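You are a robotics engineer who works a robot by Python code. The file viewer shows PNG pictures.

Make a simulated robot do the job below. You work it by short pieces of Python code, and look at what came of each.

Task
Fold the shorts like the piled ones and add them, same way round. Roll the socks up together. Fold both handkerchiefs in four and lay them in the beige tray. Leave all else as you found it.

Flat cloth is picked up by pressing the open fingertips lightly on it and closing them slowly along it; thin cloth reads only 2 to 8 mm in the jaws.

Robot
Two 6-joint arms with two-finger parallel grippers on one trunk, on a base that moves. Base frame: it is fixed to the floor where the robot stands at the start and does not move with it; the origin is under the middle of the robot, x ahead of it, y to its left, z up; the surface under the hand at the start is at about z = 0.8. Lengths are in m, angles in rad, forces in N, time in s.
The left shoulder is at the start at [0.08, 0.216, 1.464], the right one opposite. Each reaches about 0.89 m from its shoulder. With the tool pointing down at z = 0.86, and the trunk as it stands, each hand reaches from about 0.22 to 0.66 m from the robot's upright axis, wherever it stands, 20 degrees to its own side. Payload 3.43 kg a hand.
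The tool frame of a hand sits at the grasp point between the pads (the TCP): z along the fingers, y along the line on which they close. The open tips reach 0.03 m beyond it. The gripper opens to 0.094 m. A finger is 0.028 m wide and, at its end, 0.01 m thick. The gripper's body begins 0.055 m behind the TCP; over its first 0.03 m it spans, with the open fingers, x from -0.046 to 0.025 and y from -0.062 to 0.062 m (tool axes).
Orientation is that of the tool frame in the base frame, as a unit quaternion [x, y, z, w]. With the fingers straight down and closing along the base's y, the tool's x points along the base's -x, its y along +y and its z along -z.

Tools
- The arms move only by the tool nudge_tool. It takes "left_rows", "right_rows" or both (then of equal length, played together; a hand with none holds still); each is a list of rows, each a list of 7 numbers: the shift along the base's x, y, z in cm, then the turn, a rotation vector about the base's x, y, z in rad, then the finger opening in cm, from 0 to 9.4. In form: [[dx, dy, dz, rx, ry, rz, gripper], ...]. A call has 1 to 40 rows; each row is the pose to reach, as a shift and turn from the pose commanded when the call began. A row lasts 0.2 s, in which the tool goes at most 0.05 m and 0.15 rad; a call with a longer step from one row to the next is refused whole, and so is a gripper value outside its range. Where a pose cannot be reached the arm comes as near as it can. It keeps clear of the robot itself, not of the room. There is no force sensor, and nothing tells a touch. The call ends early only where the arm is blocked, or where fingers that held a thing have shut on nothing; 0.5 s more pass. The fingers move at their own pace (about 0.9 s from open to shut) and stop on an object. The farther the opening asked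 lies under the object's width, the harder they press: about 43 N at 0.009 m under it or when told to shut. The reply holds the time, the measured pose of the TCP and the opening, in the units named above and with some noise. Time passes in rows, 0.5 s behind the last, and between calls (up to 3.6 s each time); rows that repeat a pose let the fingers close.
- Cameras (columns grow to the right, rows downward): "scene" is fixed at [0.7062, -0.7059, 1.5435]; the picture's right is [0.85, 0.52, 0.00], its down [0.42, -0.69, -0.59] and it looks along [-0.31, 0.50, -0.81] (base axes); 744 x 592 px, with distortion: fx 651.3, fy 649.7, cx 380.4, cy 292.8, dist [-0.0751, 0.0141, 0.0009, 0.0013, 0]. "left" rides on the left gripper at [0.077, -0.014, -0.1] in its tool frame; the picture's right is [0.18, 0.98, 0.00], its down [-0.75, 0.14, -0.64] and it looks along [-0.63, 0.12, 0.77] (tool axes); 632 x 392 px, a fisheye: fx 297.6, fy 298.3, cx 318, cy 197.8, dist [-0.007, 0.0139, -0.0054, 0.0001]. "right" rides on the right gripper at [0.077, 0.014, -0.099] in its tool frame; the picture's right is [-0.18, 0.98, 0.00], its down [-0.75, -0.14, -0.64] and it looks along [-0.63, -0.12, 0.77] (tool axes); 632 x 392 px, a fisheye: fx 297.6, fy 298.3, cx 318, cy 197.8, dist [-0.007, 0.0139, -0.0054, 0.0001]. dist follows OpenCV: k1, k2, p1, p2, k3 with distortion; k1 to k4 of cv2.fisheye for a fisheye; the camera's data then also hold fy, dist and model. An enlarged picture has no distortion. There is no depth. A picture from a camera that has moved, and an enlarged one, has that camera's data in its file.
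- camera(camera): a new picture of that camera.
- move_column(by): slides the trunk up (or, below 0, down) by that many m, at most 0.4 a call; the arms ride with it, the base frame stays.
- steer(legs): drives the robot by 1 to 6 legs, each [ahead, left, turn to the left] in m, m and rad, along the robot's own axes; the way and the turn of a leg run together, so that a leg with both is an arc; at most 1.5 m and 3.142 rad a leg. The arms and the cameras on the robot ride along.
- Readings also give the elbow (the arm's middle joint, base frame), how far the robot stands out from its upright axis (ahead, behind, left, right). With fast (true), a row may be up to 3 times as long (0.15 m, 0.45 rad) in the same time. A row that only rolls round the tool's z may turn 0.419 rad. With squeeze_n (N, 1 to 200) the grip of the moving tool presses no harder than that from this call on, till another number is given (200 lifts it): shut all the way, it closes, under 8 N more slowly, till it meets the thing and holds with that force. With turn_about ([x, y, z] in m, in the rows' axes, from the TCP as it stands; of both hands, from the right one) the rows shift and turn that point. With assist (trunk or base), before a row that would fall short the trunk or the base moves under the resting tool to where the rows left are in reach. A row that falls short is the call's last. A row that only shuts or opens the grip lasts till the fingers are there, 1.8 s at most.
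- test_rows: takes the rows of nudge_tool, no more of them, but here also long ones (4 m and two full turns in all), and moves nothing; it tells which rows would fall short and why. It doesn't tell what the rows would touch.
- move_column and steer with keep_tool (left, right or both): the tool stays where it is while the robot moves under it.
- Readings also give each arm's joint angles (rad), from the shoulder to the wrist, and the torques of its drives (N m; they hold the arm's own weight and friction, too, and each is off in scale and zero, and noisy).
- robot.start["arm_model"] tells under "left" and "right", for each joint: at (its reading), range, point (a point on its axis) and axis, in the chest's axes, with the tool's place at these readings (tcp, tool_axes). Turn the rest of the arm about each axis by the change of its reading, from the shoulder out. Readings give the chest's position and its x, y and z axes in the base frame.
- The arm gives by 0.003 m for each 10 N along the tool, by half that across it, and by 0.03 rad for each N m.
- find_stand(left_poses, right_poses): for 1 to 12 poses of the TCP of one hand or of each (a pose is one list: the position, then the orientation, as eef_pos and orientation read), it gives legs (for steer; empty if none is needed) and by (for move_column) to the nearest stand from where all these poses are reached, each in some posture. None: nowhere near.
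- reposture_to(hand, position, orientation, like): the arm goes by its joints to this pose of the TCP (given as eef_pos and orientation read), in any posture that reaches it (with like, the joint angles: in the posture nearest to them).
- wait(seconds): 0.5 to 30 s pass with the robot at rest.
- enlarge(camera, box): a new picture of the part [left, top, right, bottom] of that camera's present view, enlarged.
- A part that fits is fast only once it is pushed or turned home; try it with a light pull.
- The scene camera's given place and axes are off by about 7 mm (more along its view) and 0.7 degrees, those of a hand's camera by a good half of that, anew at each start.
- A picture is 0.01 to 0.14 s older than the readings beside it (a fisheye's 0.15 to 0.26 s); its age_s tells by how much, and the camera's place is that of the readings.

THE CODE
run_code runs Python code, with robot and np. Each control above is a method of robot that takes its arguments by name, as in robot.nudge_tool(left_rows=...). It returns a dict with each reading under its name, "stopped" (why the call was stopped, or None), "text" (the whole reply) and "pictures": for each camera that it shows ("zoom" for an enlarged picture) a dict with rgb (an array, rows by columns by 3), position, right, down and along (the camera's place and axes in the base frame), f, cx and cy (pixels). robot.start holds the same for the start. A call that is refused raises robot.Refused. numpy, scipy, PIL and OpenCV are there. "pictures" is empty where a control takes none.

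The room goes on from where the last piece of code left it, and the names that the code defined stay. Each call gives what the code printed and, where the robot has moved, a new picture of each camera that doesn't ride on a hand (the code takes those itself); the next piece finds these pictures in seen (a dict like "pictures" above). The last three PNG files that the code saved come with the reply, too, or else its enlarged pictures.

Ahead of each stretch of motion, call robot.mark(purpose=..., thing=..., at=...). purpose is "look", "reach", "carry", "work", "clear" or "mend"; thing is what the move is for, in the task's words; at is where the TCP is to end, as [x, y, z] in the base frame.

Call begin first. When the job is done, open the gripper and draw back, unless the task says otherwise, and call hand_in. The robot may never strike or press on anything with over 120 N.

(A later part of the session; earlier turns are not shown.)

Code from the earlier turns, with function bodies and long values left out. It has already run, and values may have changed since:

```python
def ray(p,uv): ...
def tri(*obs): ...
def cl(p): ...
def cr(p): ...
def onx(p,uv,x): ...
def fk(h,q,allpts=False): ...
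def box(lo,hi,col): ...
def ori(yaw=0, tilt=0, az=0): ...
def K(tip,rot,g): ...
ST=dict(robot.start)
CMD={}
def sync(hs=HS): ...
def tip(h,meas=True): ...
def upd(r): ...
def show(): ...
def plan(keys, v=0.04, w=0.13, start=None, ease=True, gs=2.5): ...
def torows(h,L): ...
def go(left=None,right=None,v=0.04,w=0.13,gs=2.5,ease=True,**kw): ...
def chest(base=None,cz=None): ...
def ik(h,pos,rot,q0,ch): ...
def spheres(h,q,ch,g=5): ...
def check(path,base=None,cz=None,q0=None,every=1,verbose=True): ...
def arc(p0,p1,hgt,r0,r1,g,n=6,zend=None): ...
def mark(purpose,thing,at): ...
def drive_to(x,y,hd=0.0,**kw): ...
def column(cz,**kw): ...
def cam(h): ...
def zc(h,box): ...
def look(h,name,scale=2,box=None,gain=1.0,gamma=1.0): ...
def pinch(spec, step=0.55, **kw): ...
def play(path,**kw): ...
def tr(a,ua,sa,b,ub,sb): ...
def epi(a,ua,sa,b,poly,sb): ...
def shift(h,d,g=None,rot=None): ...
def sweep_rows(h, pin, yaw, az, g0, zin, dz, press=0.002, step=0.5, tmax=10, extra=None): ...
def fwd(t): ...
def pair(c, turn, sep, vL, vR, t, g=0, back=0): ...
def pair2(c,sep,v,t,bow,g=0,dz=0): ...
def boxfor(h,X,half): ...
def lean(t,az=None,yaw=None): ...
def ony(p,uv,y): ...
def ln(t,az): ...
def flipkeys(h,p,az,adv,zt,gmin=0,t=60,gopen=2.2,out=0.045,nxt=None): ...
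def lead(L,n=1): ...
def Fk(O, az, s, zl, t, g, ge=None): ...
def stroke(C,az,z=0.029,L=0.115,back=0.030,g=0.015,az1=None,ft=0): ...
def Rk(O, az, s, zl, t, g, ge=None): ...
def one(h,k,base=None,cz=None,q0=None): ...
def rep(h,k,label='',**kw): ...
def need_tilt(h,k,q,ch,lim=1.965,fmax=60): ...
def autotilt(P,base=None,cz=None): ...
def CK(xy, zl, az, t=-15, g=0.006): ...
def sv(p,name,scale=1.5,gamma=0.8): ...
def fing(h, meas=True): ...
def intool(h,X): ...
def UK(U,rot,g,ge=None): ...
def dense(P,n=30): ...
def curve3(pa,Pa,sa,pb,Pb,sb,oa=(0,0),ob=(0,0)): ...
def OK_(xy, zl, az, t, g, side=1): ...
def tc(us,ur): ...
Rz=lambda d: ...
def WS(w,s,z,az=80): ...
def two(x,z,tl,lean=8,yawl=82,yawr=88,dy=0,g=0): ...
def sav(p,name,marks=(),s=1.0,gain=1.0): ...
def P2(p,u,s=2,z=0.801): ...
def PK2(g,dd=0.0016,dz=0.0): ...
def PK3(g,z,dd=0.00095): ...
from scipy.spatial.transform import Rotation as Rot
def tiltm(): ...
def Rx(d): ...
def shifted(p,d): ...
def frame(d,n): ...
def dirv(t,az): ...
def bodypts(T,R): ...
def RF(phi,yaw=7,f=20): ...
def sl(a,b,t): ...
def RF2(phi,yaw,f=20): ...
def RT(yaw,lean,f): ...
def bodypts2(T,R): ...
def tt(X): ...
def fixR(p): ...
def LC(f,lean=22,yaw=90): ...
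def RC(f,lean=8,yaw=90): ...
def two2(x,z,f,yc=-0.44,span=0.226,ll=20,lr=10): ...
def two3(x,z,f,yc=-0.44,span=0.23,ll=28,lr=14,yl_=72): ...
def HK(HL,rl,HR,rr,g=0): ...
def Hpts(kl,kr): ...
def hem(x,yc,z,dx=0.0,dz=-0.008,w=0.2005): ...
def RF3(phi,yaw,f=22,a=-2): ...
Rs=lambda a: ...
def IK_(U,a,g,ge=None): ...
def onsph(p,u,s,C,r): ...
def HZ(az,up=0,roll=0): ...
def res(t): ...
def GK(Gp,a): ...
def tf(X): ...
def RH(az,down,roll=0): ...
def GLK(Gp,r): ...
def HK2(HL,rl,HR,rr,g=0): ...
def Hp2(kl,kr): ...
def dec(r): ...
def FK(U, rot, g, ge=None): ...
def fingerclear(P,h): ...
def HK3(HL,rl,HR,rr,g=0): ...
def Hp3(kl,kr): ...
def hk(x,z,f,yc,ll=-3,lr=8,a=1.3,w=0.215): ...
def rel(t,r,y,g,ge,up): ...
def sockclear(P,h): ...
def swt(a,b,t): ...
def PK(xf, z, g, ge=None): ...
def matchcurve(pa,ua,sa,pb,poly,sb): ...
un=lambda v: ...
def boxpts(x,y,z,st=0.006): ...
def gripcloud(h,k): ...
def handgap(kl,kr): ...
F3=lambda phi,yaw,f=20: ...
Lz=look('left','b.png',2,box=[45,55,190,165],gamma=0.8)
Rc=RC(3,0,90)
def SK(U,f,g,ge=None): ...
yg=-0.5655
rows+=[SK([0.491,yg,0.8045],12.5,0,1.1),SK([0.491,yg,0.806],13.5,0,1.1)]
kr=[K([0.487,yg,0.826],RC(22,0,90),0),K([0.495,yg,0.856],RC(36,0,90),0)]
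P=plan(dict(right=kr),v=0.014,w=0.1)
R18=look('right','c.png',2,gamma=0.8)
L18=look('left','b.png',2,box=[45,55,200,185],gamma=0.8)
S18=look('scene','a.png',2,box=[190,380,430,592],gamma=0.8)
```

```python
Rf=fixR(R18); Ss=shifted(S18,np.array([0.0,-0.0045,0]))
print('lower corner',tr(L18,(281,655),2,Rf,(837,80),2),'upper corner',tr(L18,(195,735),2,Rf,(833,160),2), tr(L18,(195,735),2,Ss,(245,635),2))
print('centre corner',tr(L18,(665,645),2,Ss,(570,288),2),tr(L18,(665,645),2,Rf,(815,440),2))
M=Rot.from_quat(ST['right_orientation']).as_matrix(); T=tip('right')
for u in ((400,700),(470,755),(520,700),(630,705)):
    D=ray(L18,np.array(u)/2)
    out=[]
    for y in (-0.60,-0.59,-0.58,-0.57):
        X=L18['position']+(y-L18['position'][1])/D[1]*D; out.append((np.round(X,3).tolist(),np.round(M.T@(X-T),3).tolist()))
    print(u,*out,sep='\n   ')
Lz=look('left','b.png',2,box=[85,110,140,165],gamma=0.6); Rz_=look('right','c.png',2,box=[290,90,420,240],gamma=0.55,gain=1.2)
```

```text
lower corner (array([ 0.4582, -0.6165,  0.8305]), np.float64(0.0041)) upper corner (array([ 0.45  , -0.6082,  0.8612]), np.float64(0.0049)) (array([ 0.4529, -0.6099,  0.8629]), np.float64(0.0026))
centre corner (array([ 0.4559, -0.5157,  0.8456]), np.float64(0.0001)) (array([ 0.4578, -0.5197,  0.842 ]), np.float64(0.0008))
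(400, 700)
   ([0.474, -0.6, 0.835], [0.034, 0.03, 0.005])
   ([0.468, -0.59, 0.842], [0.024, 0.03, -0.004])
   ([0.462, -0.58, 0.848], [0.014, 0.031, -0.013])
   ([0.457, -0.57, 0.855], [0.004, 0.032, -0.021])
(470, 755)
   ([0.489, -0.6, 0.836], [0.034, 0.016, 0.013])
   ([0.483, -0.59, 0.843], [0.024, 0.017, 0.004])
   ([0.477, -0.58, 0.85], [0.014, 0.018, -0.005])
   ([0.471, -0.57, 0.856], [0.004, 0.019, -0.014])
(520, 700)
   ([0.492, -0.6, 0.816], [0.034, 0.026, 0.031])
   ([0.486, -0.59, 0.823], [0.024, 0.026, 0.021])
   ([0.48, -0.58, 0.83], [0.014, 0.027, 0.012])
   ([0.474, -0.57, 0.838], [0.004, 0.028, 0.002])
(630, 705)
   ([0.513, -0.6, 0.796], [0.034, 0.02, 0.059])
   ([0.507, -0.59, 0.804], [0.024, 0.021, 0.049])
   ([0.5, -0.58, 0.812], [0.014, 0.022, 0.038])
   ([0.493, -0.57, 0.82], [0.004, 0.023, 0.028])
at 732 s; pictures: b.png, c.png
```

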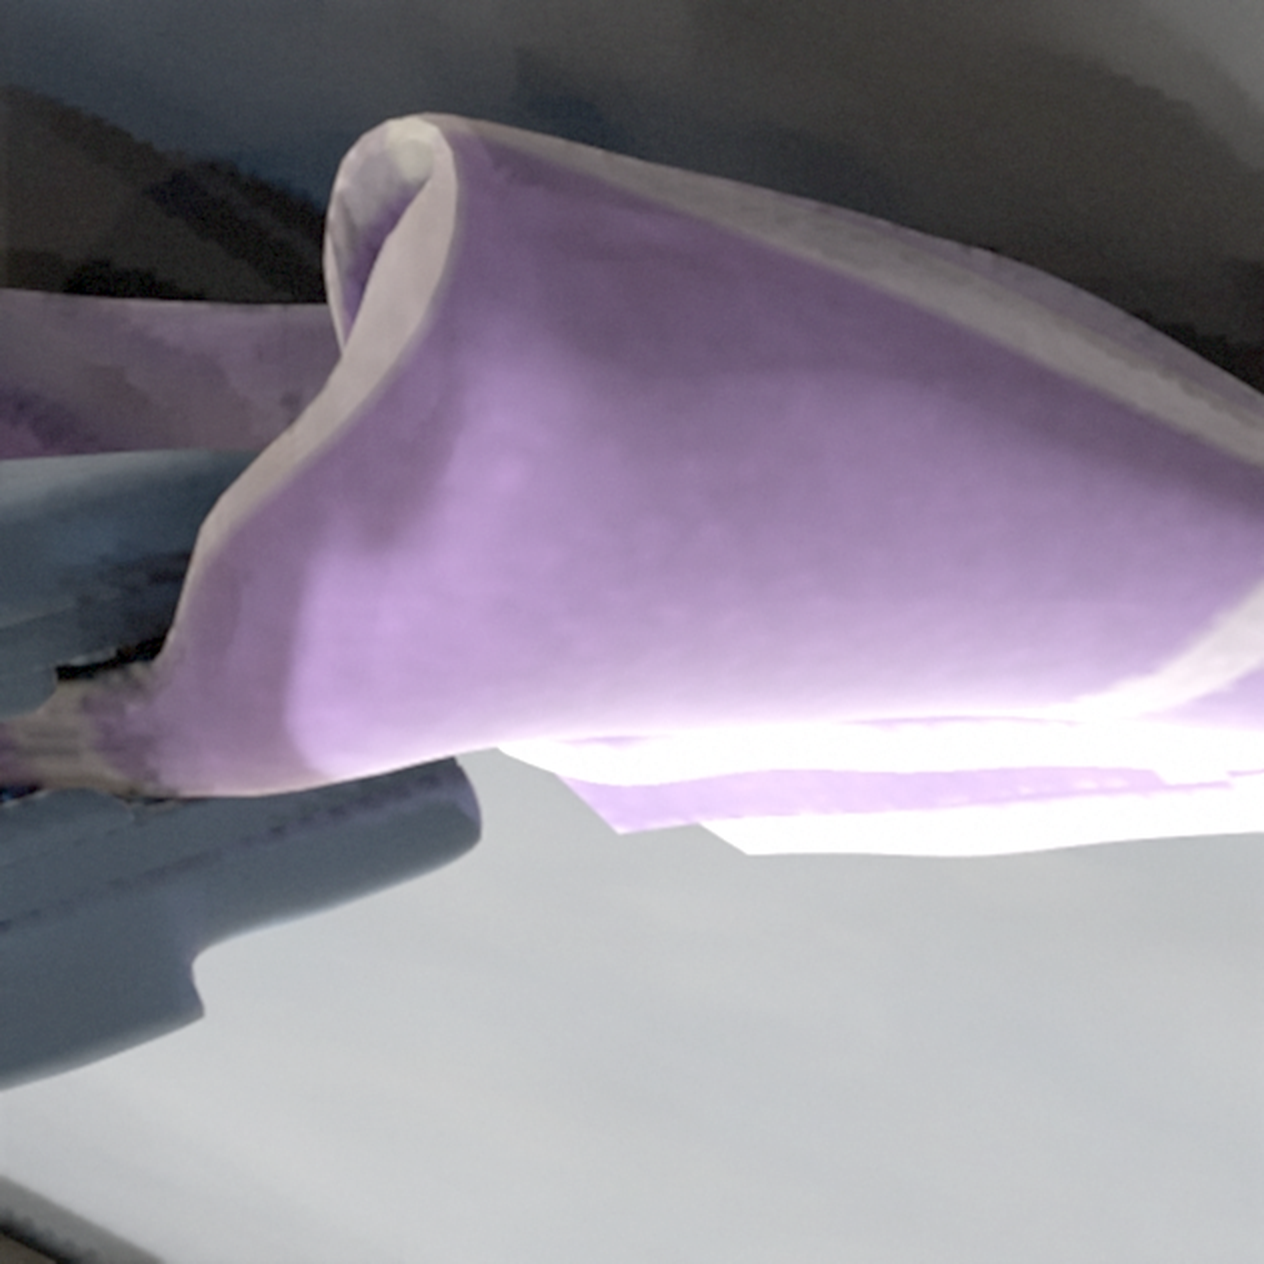

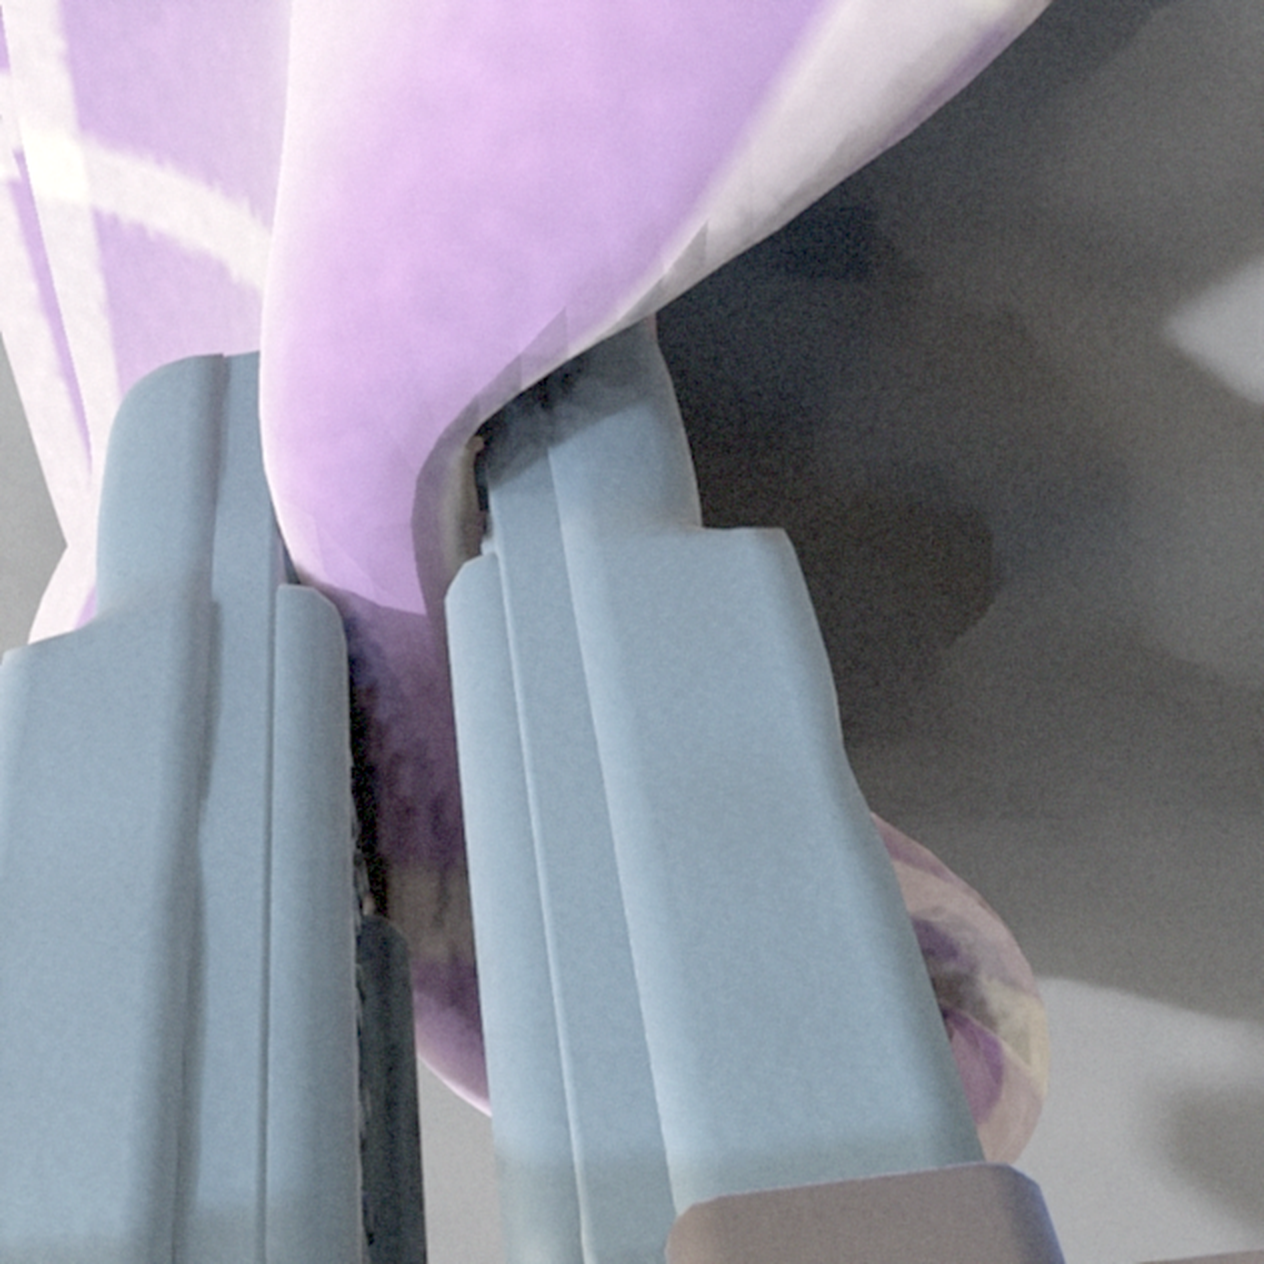

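```python
def NK(U,f,g,ge=None):   # near (lower) finger's inner tip edge at U
    r=RC(f,0,90); ge=g if ge is None else ge
    return K(np.array(U)-r.apply([0,1,0])*ge/200,r,g)
U0=tip('right',False)+CMD['right'][1].apply([0,1,0])*0.0048; print(U0)
for f in (58,62,65):
    ks=[NK([0.490,yg,0.851],f,0,0.97),NK([0.491,yg,0.849],f,3.6),NK([0.494,yg,0.813],f,3.6),NK([0.494,yg,0.822],f,0,0.97)]
    P=plan(dict(right=ks),v=0.02,w=0.12)
    print(f,robot.test_rows(right_rows=torows('right',P['right']))['text'],[round(float(gripcloud('right',k)[:,2].min()),4) for k in ks])
    q=check(dict(right=ks))
```

```text
[ 0.4911 -0.5655  0.8532]
58 every row is in reach [0.8441, 0.8397, 0.8037, 0.8151]
 0 | r [-0.74 -0.26  1.79 -0.84 -0.85 -0.50] e0.000 wall0.316 sill0.31 tab0.052 | gap 0.189
 1 | r [-0.72 -0.25  1.81 -0.81 -0.86 -0.55] e0.000 wall0.299 sill0.28 tab0.061 | gap 0.186
 2 | r [-0.71 -0.22  1.67 -0.88 -0.78 -0.44] e0.000 wall0.296 sill0.30 tab0.025 | gap 0.197
 3 | r [-0.73 -0.24  1.67 -0.90 -0.79 -0.41] e0.000 wall0.312 sill0.32 tab0.023 | gap 0.197
62 every row is in reach [0.8396, 0.8393, 0.8033, 0.8106]
 0 | r [-0.76 -0.27  1.75 -0.97 -0.81 -0.37] e0.000 wall0.317 sill0.31 tab0.044 | gap 0.191
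 1 | r [-0.74 -0.26  1.77 -0.94 -0.81 -0.42] e0.000 wall0.302 sill0.28 tab0.054 | gap 0.189
 2 | r [-0.73 -0.23  1.63 -1.03 -0.75 -0.30] e0.000 wall0.299 sill0.30 tab0.018 | gap 0.199
 3 | r [-0.75 -0.24  1.63 -1.04 -0.75 -0.27] e0.000 wall0.313 sill0.32 tab0.015 | gap 0.200
65 every row is in reach [0.8342, 0.8385, 0.8025, 0.8052]
 0 | r [-0.77 -0.28  1.72 -1.08 -0.79 -0.27] e0.000 wall0.318 sill0.31 tab0.038 | gap 0.193
 1 | r [-0.76 -0.27  1.75 -1.04 -0.79 -0.32] e0.000 wall0.304 sill0.29 tab0.048 | gap 0.190
 2 | r [-0.75 -0.24  1.60 -1.14 -0.73 -0.18] e0.000 wall0.301 sill0.30 tab0.012 | gap 0.201
 3 | r [-0.76 -0.25  1.60 -1.16 -0.74 -0.16] e0.000 wall0.314 sill0.33 tab0.009 | gap 0.202
at 732 s; pictures: scene
```

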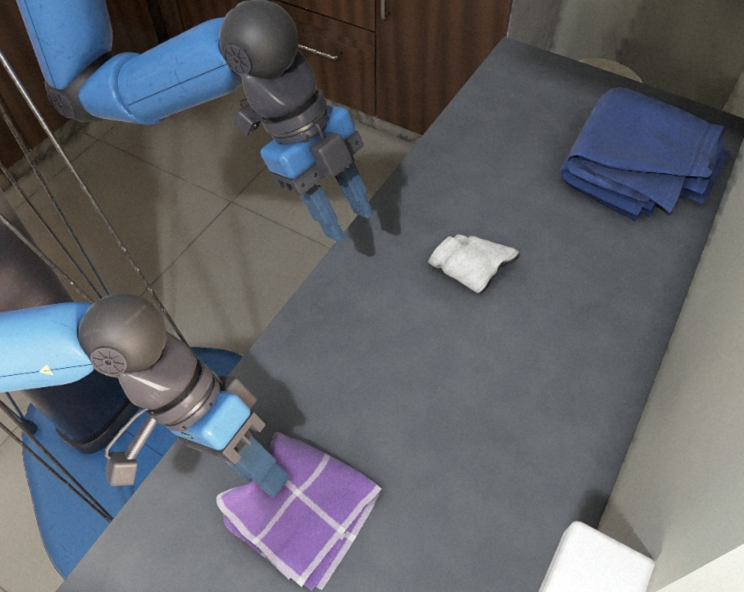

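```python
k1=NK([0.491,yg,0.850],63,0,0.97)
mark('mend','purple handkerchief',k1[0])
print(go(right=[k1],w=0.12)); show()
R19=look('right','c.png',2,box=[250,20,450,220],gamma=0.7); L19=look('left','b.png',2,box=[45,55,200,185],gamma=0.7); S19=look('scene','a.png',2,box=[190,380,430,592],gamma=0.8)
```

```text
True
left tip [ 0.4199 -0.291   0.9601] err mm [-0.1 -1.   0.1] rot 0.006 open 0.0352 q [0.091, -0.293, 0.0, 2.438, 0.037, -1.726, -0.325] tau [-0.86, 2.66, 0.98, 8.17, 0.03, 0.55, 0.13]
right tip [ 0.4927 -0.5657  0.8538] err mm [-0.5 -0.2 -0.5] rot 0.003 open 0.0097 q [-0.768, -0.271, 0.0, 1.737, -1.005, -0.803, -0.335] tau [-0.11, 3.45, -0.06, 4.96, -0.97, 0.49, -0.15]
t 733.8 base [0.0233, -0.5191, -0.014] chest [0.024, -0.5214, 1.3905]
at 734 s; pictures: scene, c.png, b.png, a.png
```

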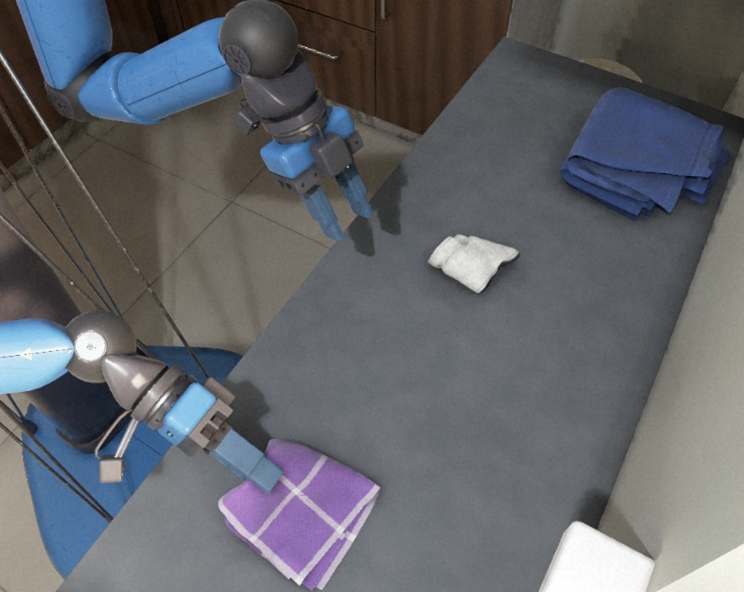

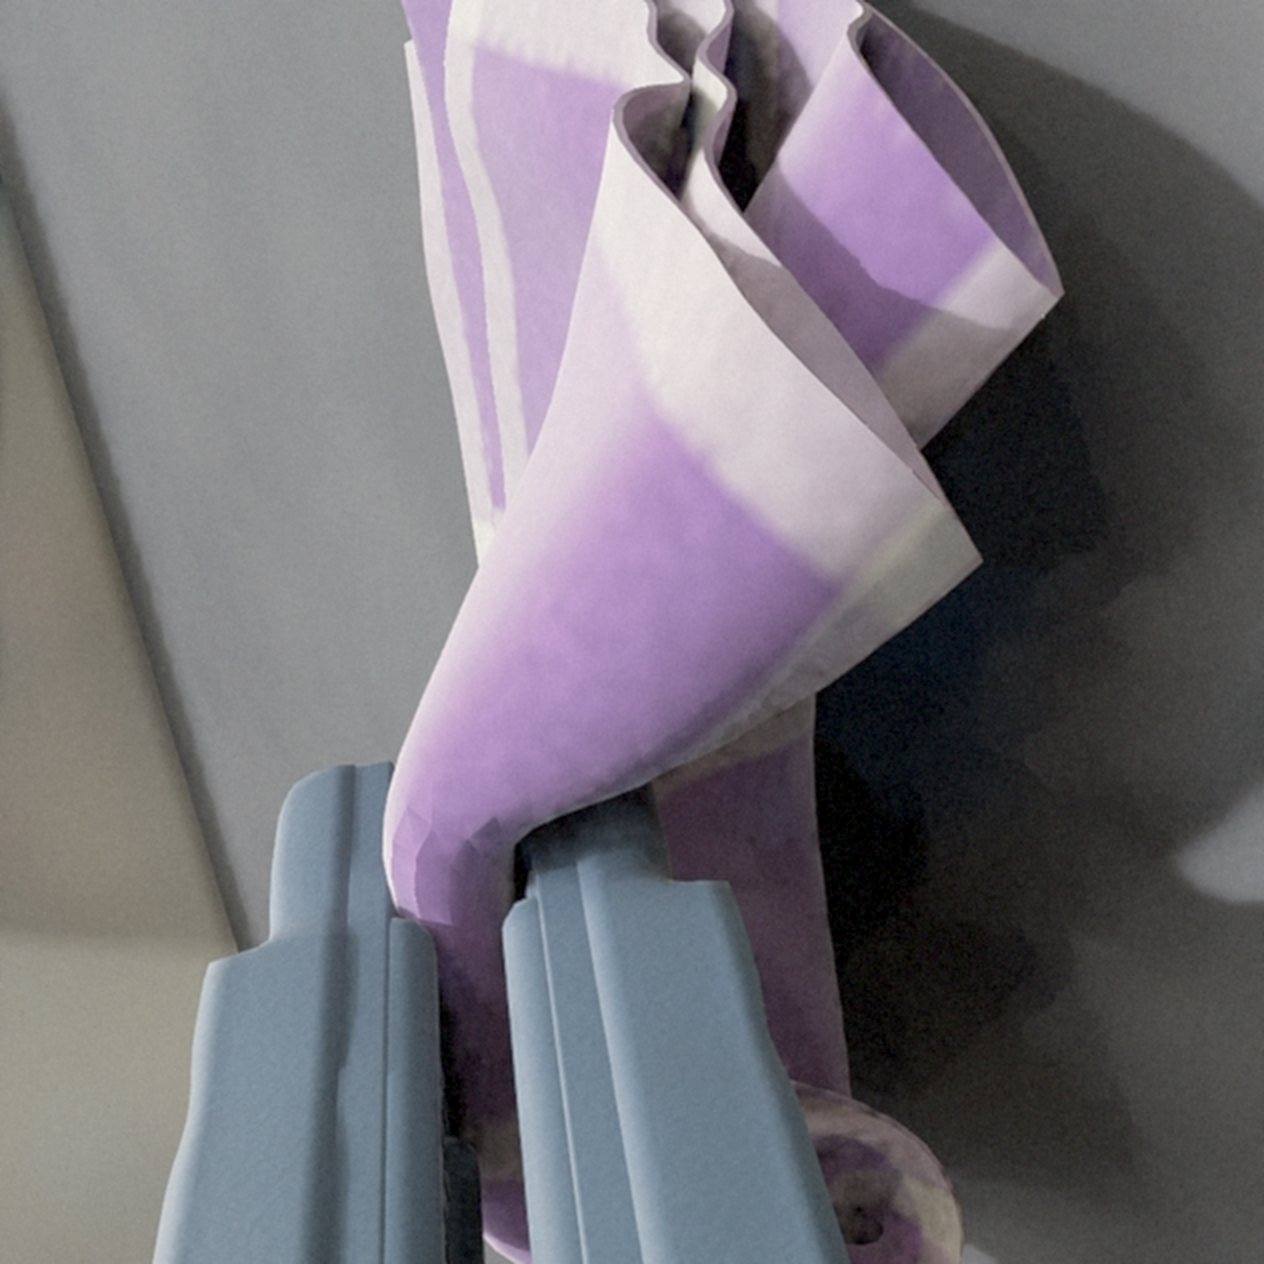

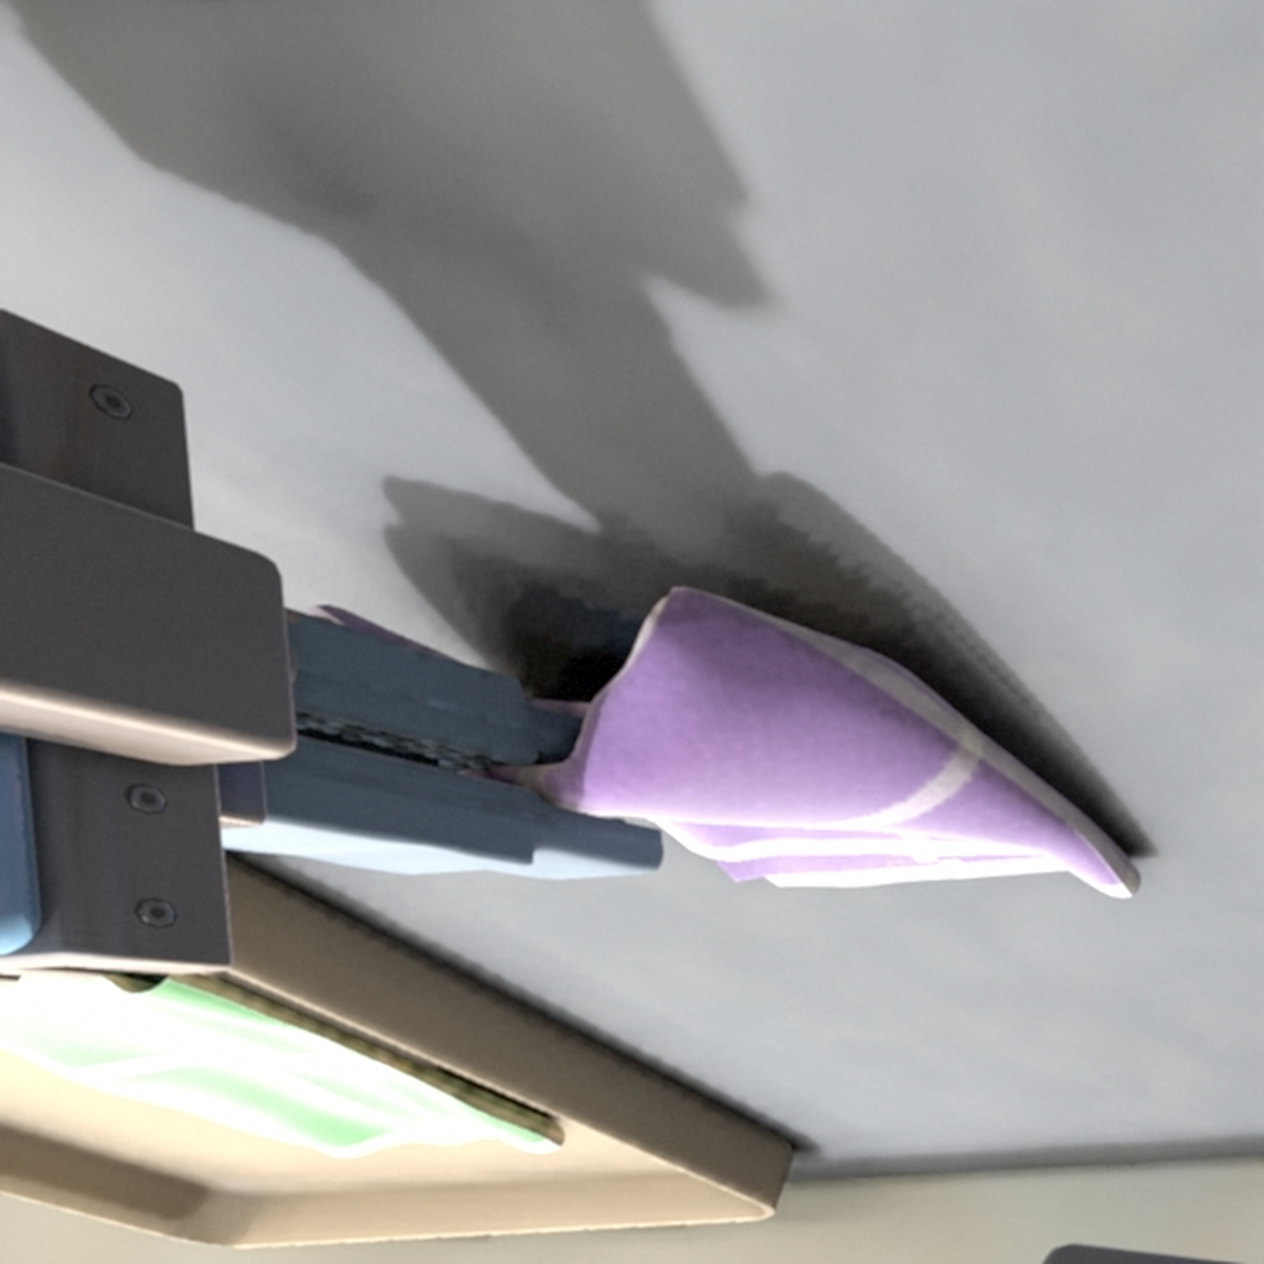

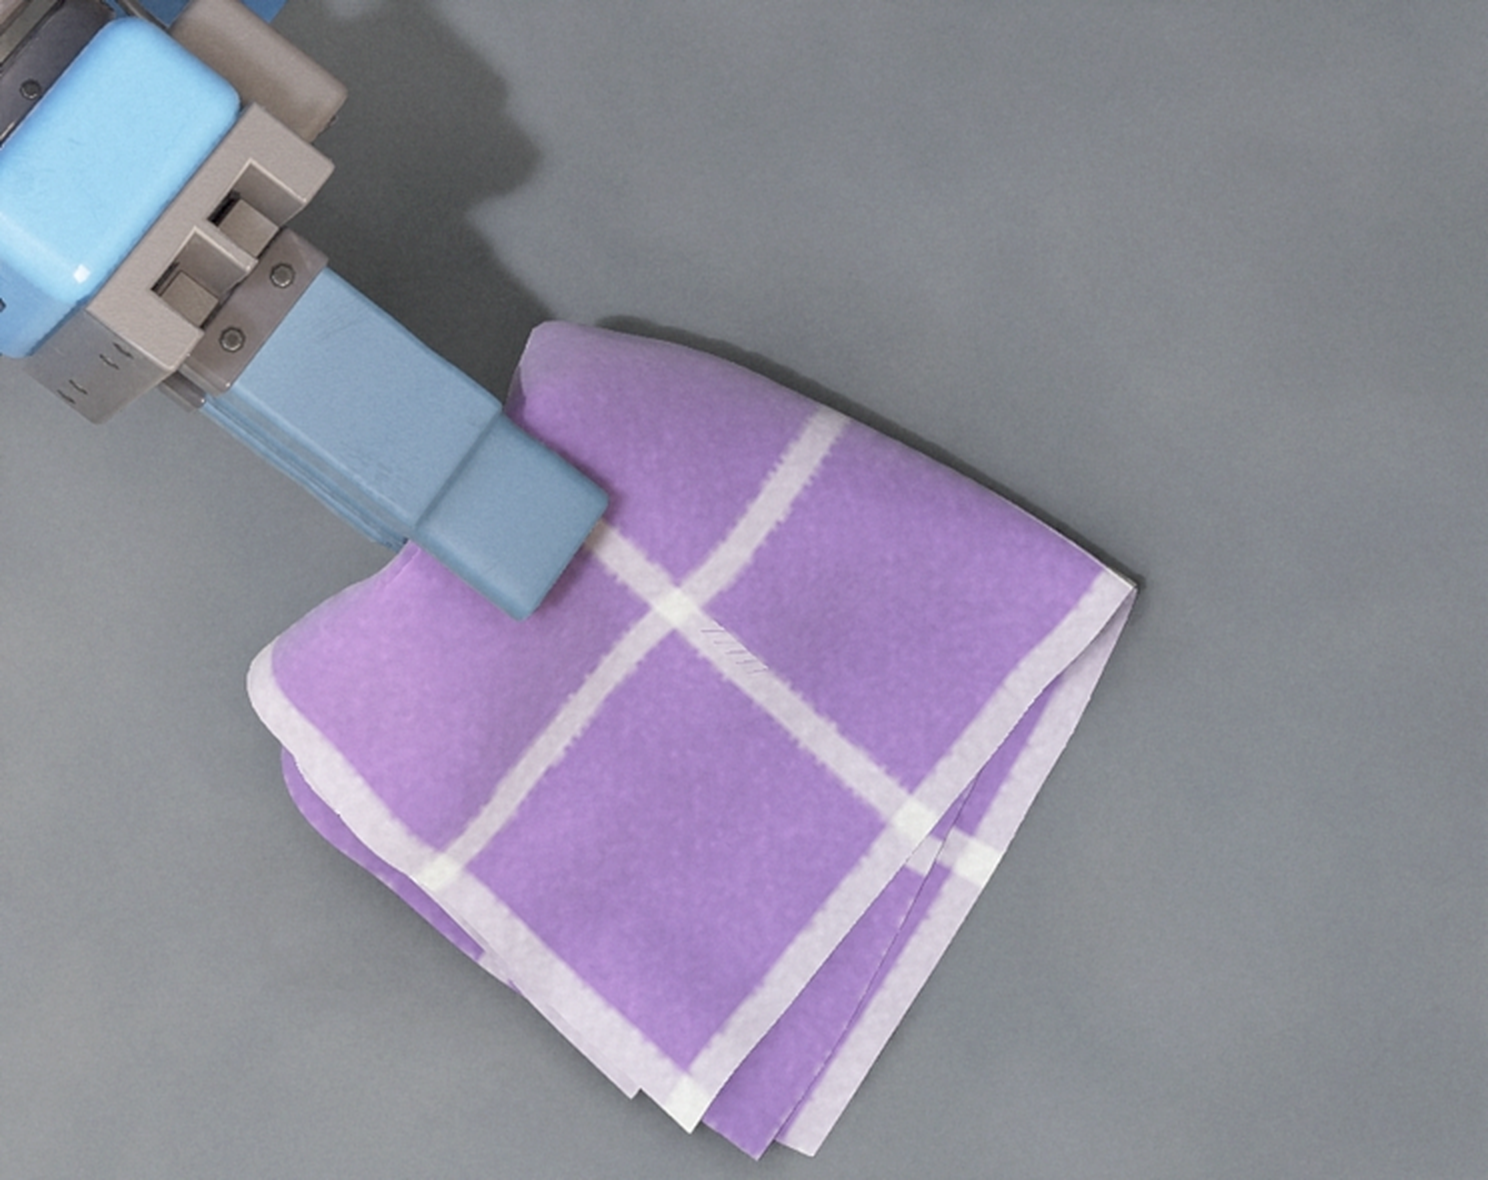

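```python
def CK(T,f,g): return K(T,RC(f,0,90),g)
r58=RC(58,0,90); d58=r58.apply([0,0,1]); up58=-r58.apply([0,1,0])
Td=np.array([0.499,-0.567,0.828])
kr=[CK([0.496,-0.566,0.841],61,0),CK(Td,58,0),CK(Td+0.007*up58,58,2.4),CK(Td+0.006*up58-0.02*d58+[0,0,-0.005],58,2.6),CK(Td+0.006*up58-0.055*d58+[0,0,-0.008],58,3.0),CK([0.405,-0.60,0.868],54,4.0)]
P=plan(dict(right=kr),v=[0.009,0.007,0.004,0.009,0.014,0.025],w=0.1,gs=0.7); print(len(P['right'])); q=check(P,every=4)
print([round(float(gripcloud('right',k)[:,2].min()),3) for k in P['right']])
mark('mend','purple handkerchief',kr[-1][0])
print(play(P)); show()
R20=look('right','c.png',2,gamma=0.8); L20=look('left','b.png',2,box=[45,55,190,165],gamma=0.8); S20=look('scene','a.png',2,box=[190,380,430,592],gamma=0.8)
```

```text
15
 0 | r [-0.75 -0.26  1.72 -0.99 -0.79 -0.35] e0.000 wall0.315 sill0.31 tab0.037 | gap 0.193
 4 | r [-0.71 -0.23  1.68 -0.89 -0.78 -0.44] e0.000 wall0.306 sill0.31 tab0.026 | gap 0.198
 8 | r [-0.74 -0.26  1.73 -0.88 -0.82 -0.44] e0.000 wall0.312 sill0.31 tab0.034 | gap 0.196
12 | r [-0.86 -0.38  1.91 -0.87 -0.96 -0.41] e0.000 wall0.361 sill0.34 tab0.060 | gap 0.205
14 | r [-0.88 -0.49  2.03 -0.83 -1.00 -0.43] e0.000 wall0.391 sill0.36 tab0.101 | gap 0.221
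[0.833, 0.827, 0.82, 0.817, 0.816, 0.815, 0.815, 0.815, 0.817, 0.82, 0.826, 0.832, 0.837, 0.841, 0.843]
True
left tip [ 0.42   -0.2908  0.96  ] err mm [-0.  -0.8  0. ] rot 0.006 open 0.0352 q [0.091, -0.293, 0.0, 2.438, 0.037, -1.726, -0.325] tau [-0.91, 2.79, 0.96, 8.38, 0.07, 0.51, 0.11]
right tip [ 0.405  -0.6011  0.8682] err mm [-0.  -1.1  0.2] rot 0.003 open 0.0409 q [-0.888, -0.494, 0.0, 2.03, -0.827, -0.998, -0.429] tau [-0.07, -0.04, -0.2, 4.88, -0.99, 0.52, -0.16]
t 737.5 base [0.0233, -0.519, -0.014] chest [0.0242, -0.5211, 1.3905]
at 738 s; pictures: scene, c.png, b.png, a.png
```

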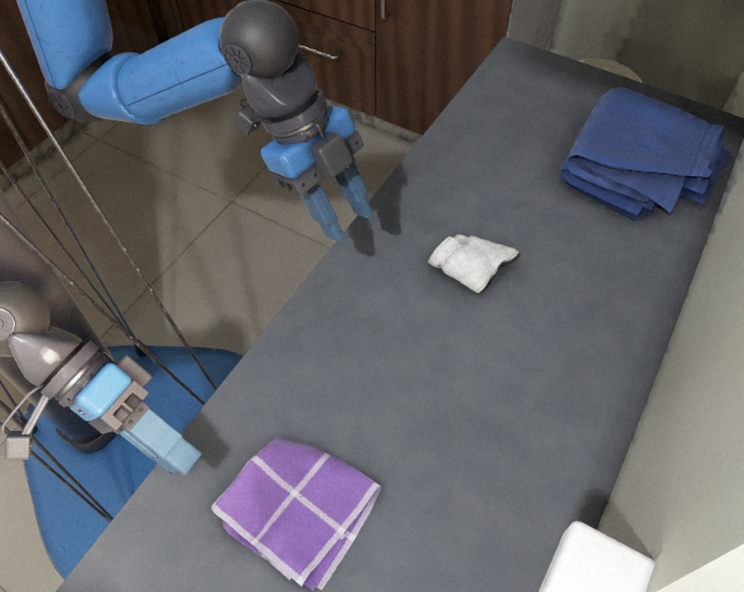

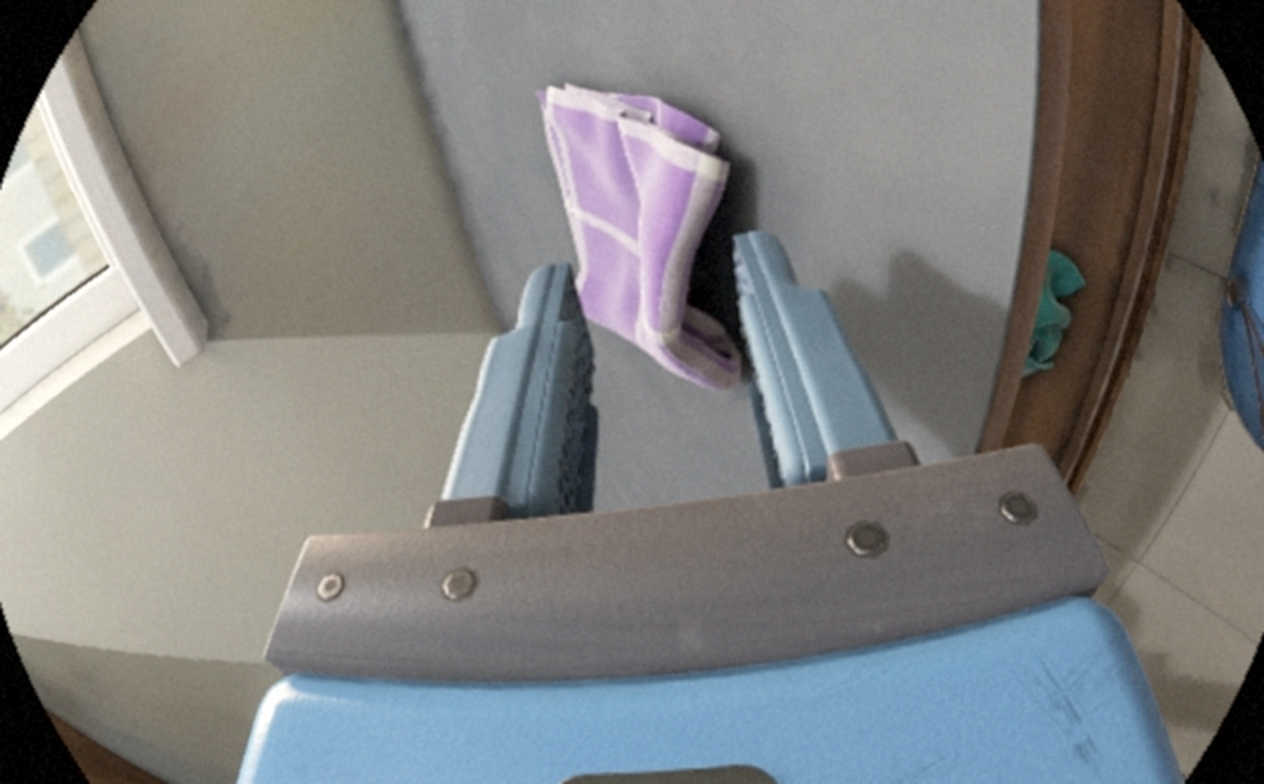

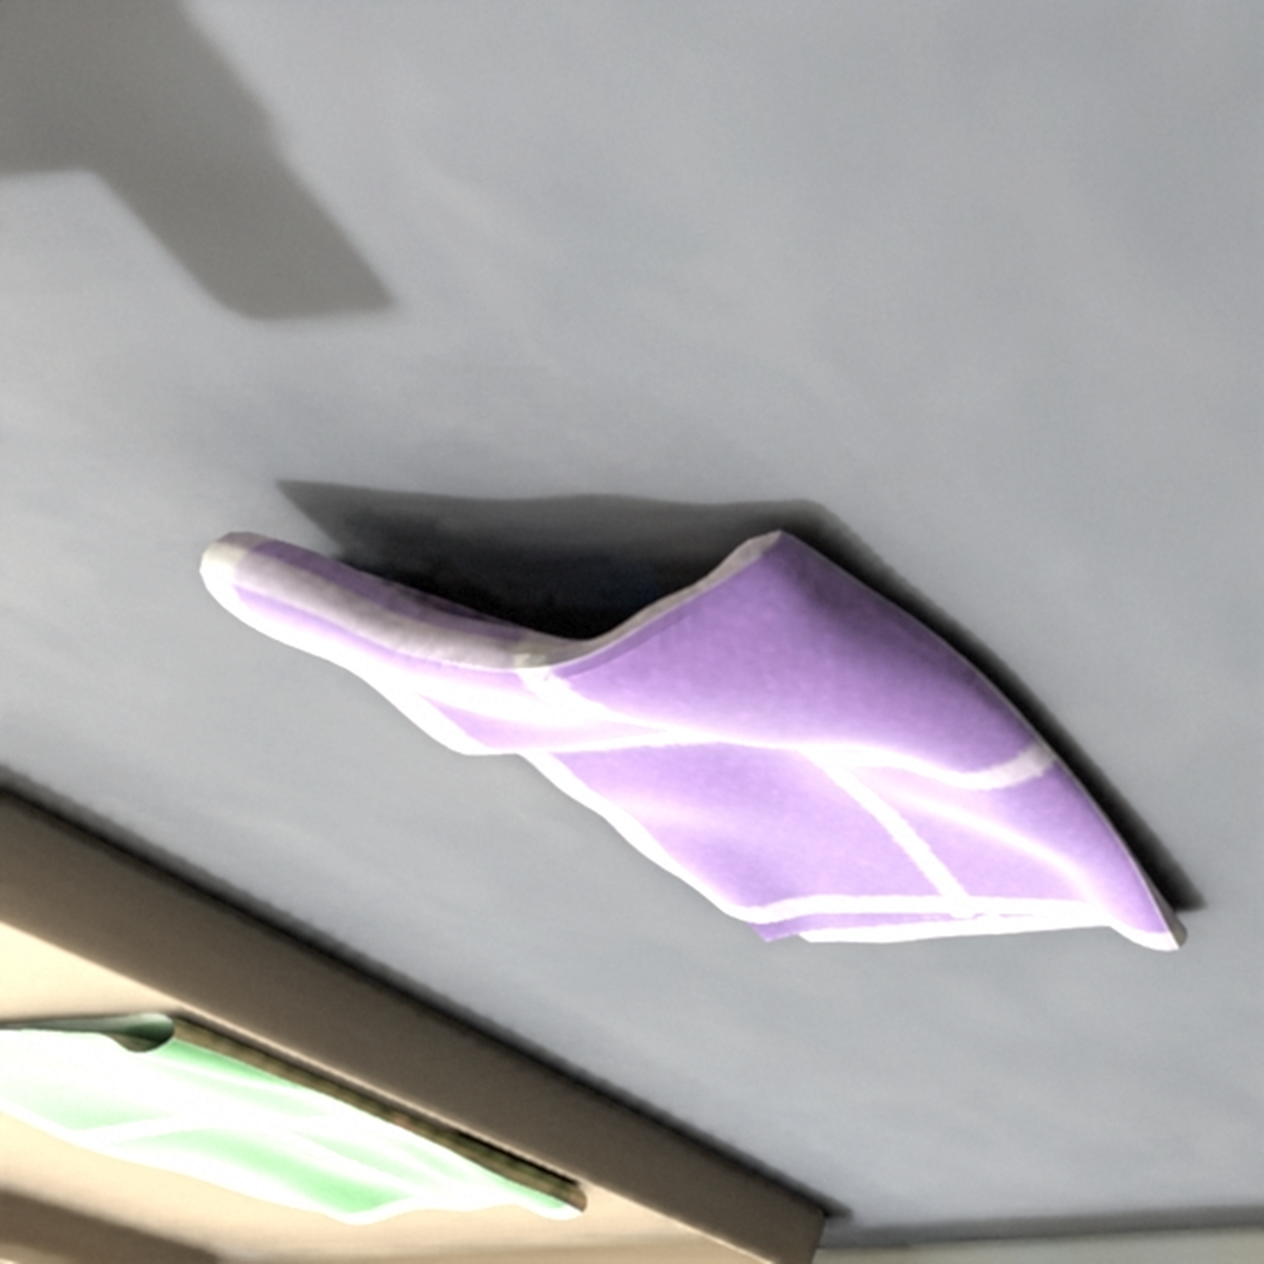

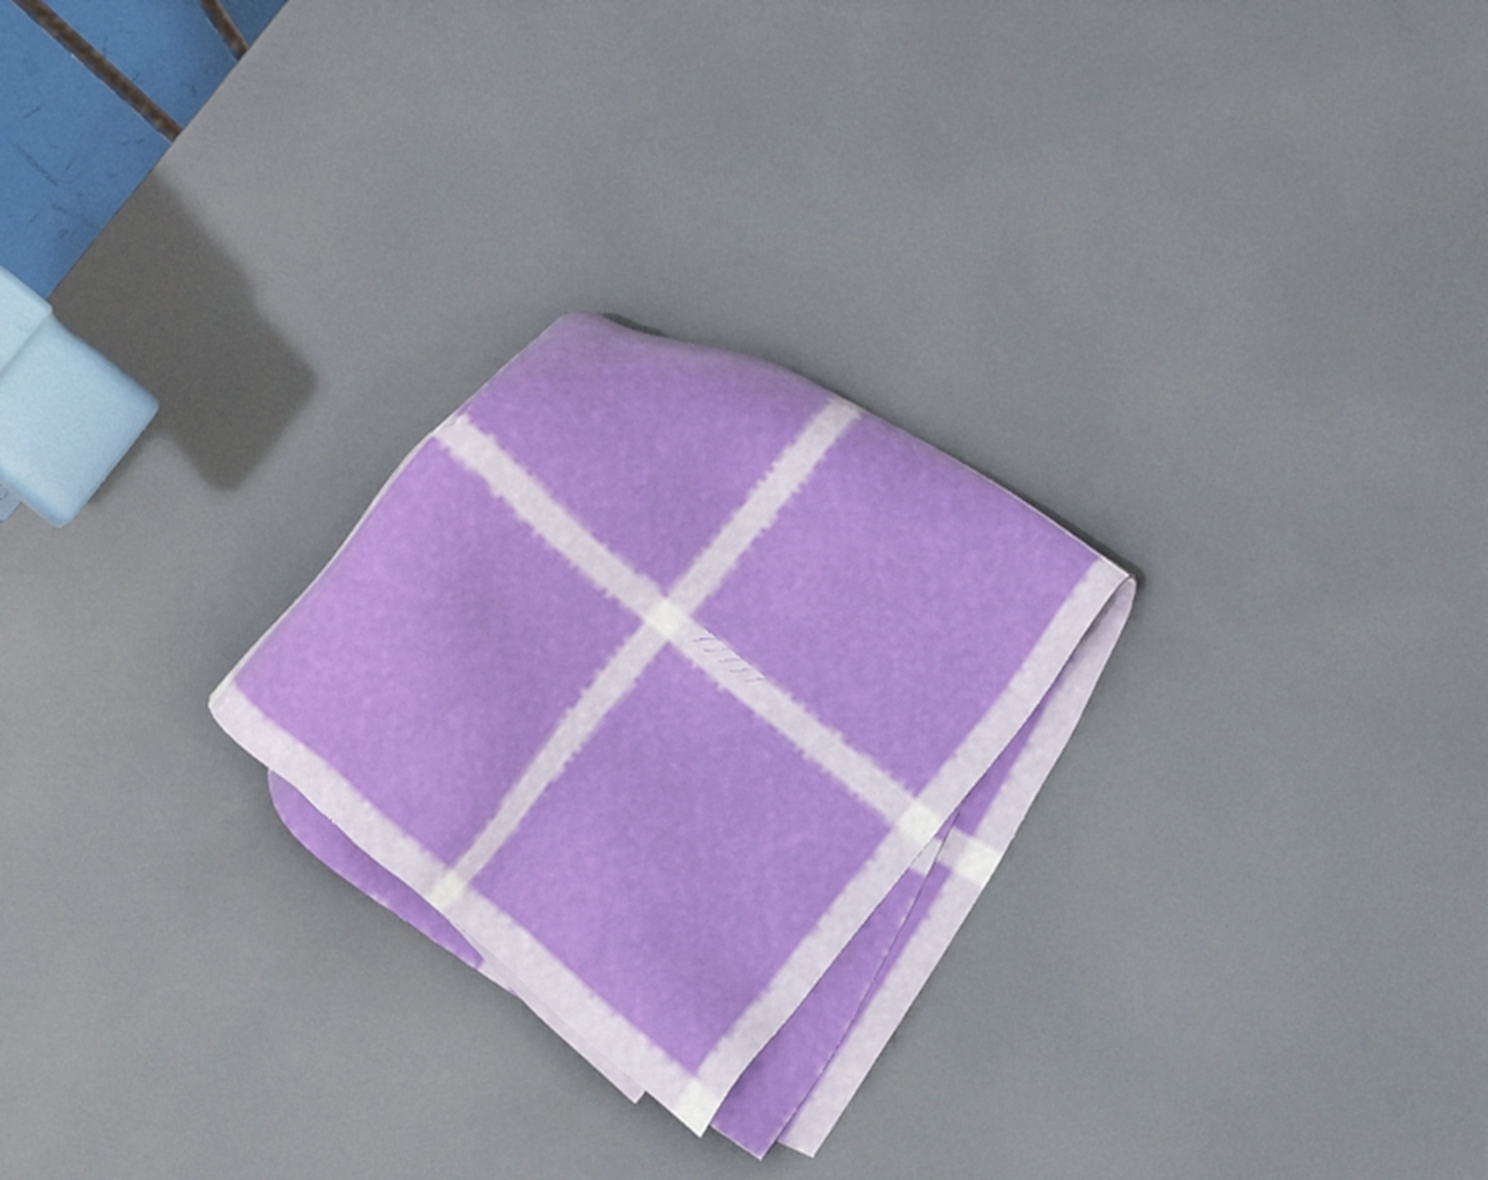

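```python
R20z=look('right','c.png',2,box=[265,35,405,205],gamma=0.5,gain=1.1); L20z=look('left','b.png',2,box=[60,85,150,145],gamma=0.45,gain=1.0)
Rf=fixR(R20); Ss=shifted(S20,np.array([0.0,-0.0045,0]))
for n,a,b in [('centre corner',(575,312),(778,532)),('near stripe',(445,425),(530,662)),('near right',(209,703),(202,570)),('cross',(665,616),(825,755))]:
    print(n,tr(Ss,a,2,L20,b,2))
print(tr(Ss,(209,703),2,Rf,(729,165),2),tr(Ss,(445,425),2,Rf,(672,337),2))
```

```text
centre corner (array([ 0.4485, -0.5079,  0.8082]), np.float64(0.002))
near stripe (array([ 0.4509, -0.5506,  0.8385]), np.float64(0.002))
near right (array([ 0.4391, -0.618 ,  0.8187]), np.float64(0.0028))
cross (array([ 0.5064, -0.5508,  0.806 ]), np.float64(0.0048))
(array([ 0.4337, -0.6172,  0.8123]), np.float64(0.0014)) (array([ 0.4488, -0.552 ,  0.8363]), np.float64(0.0009))
at 738 s; pictures: c.png, b.png
```

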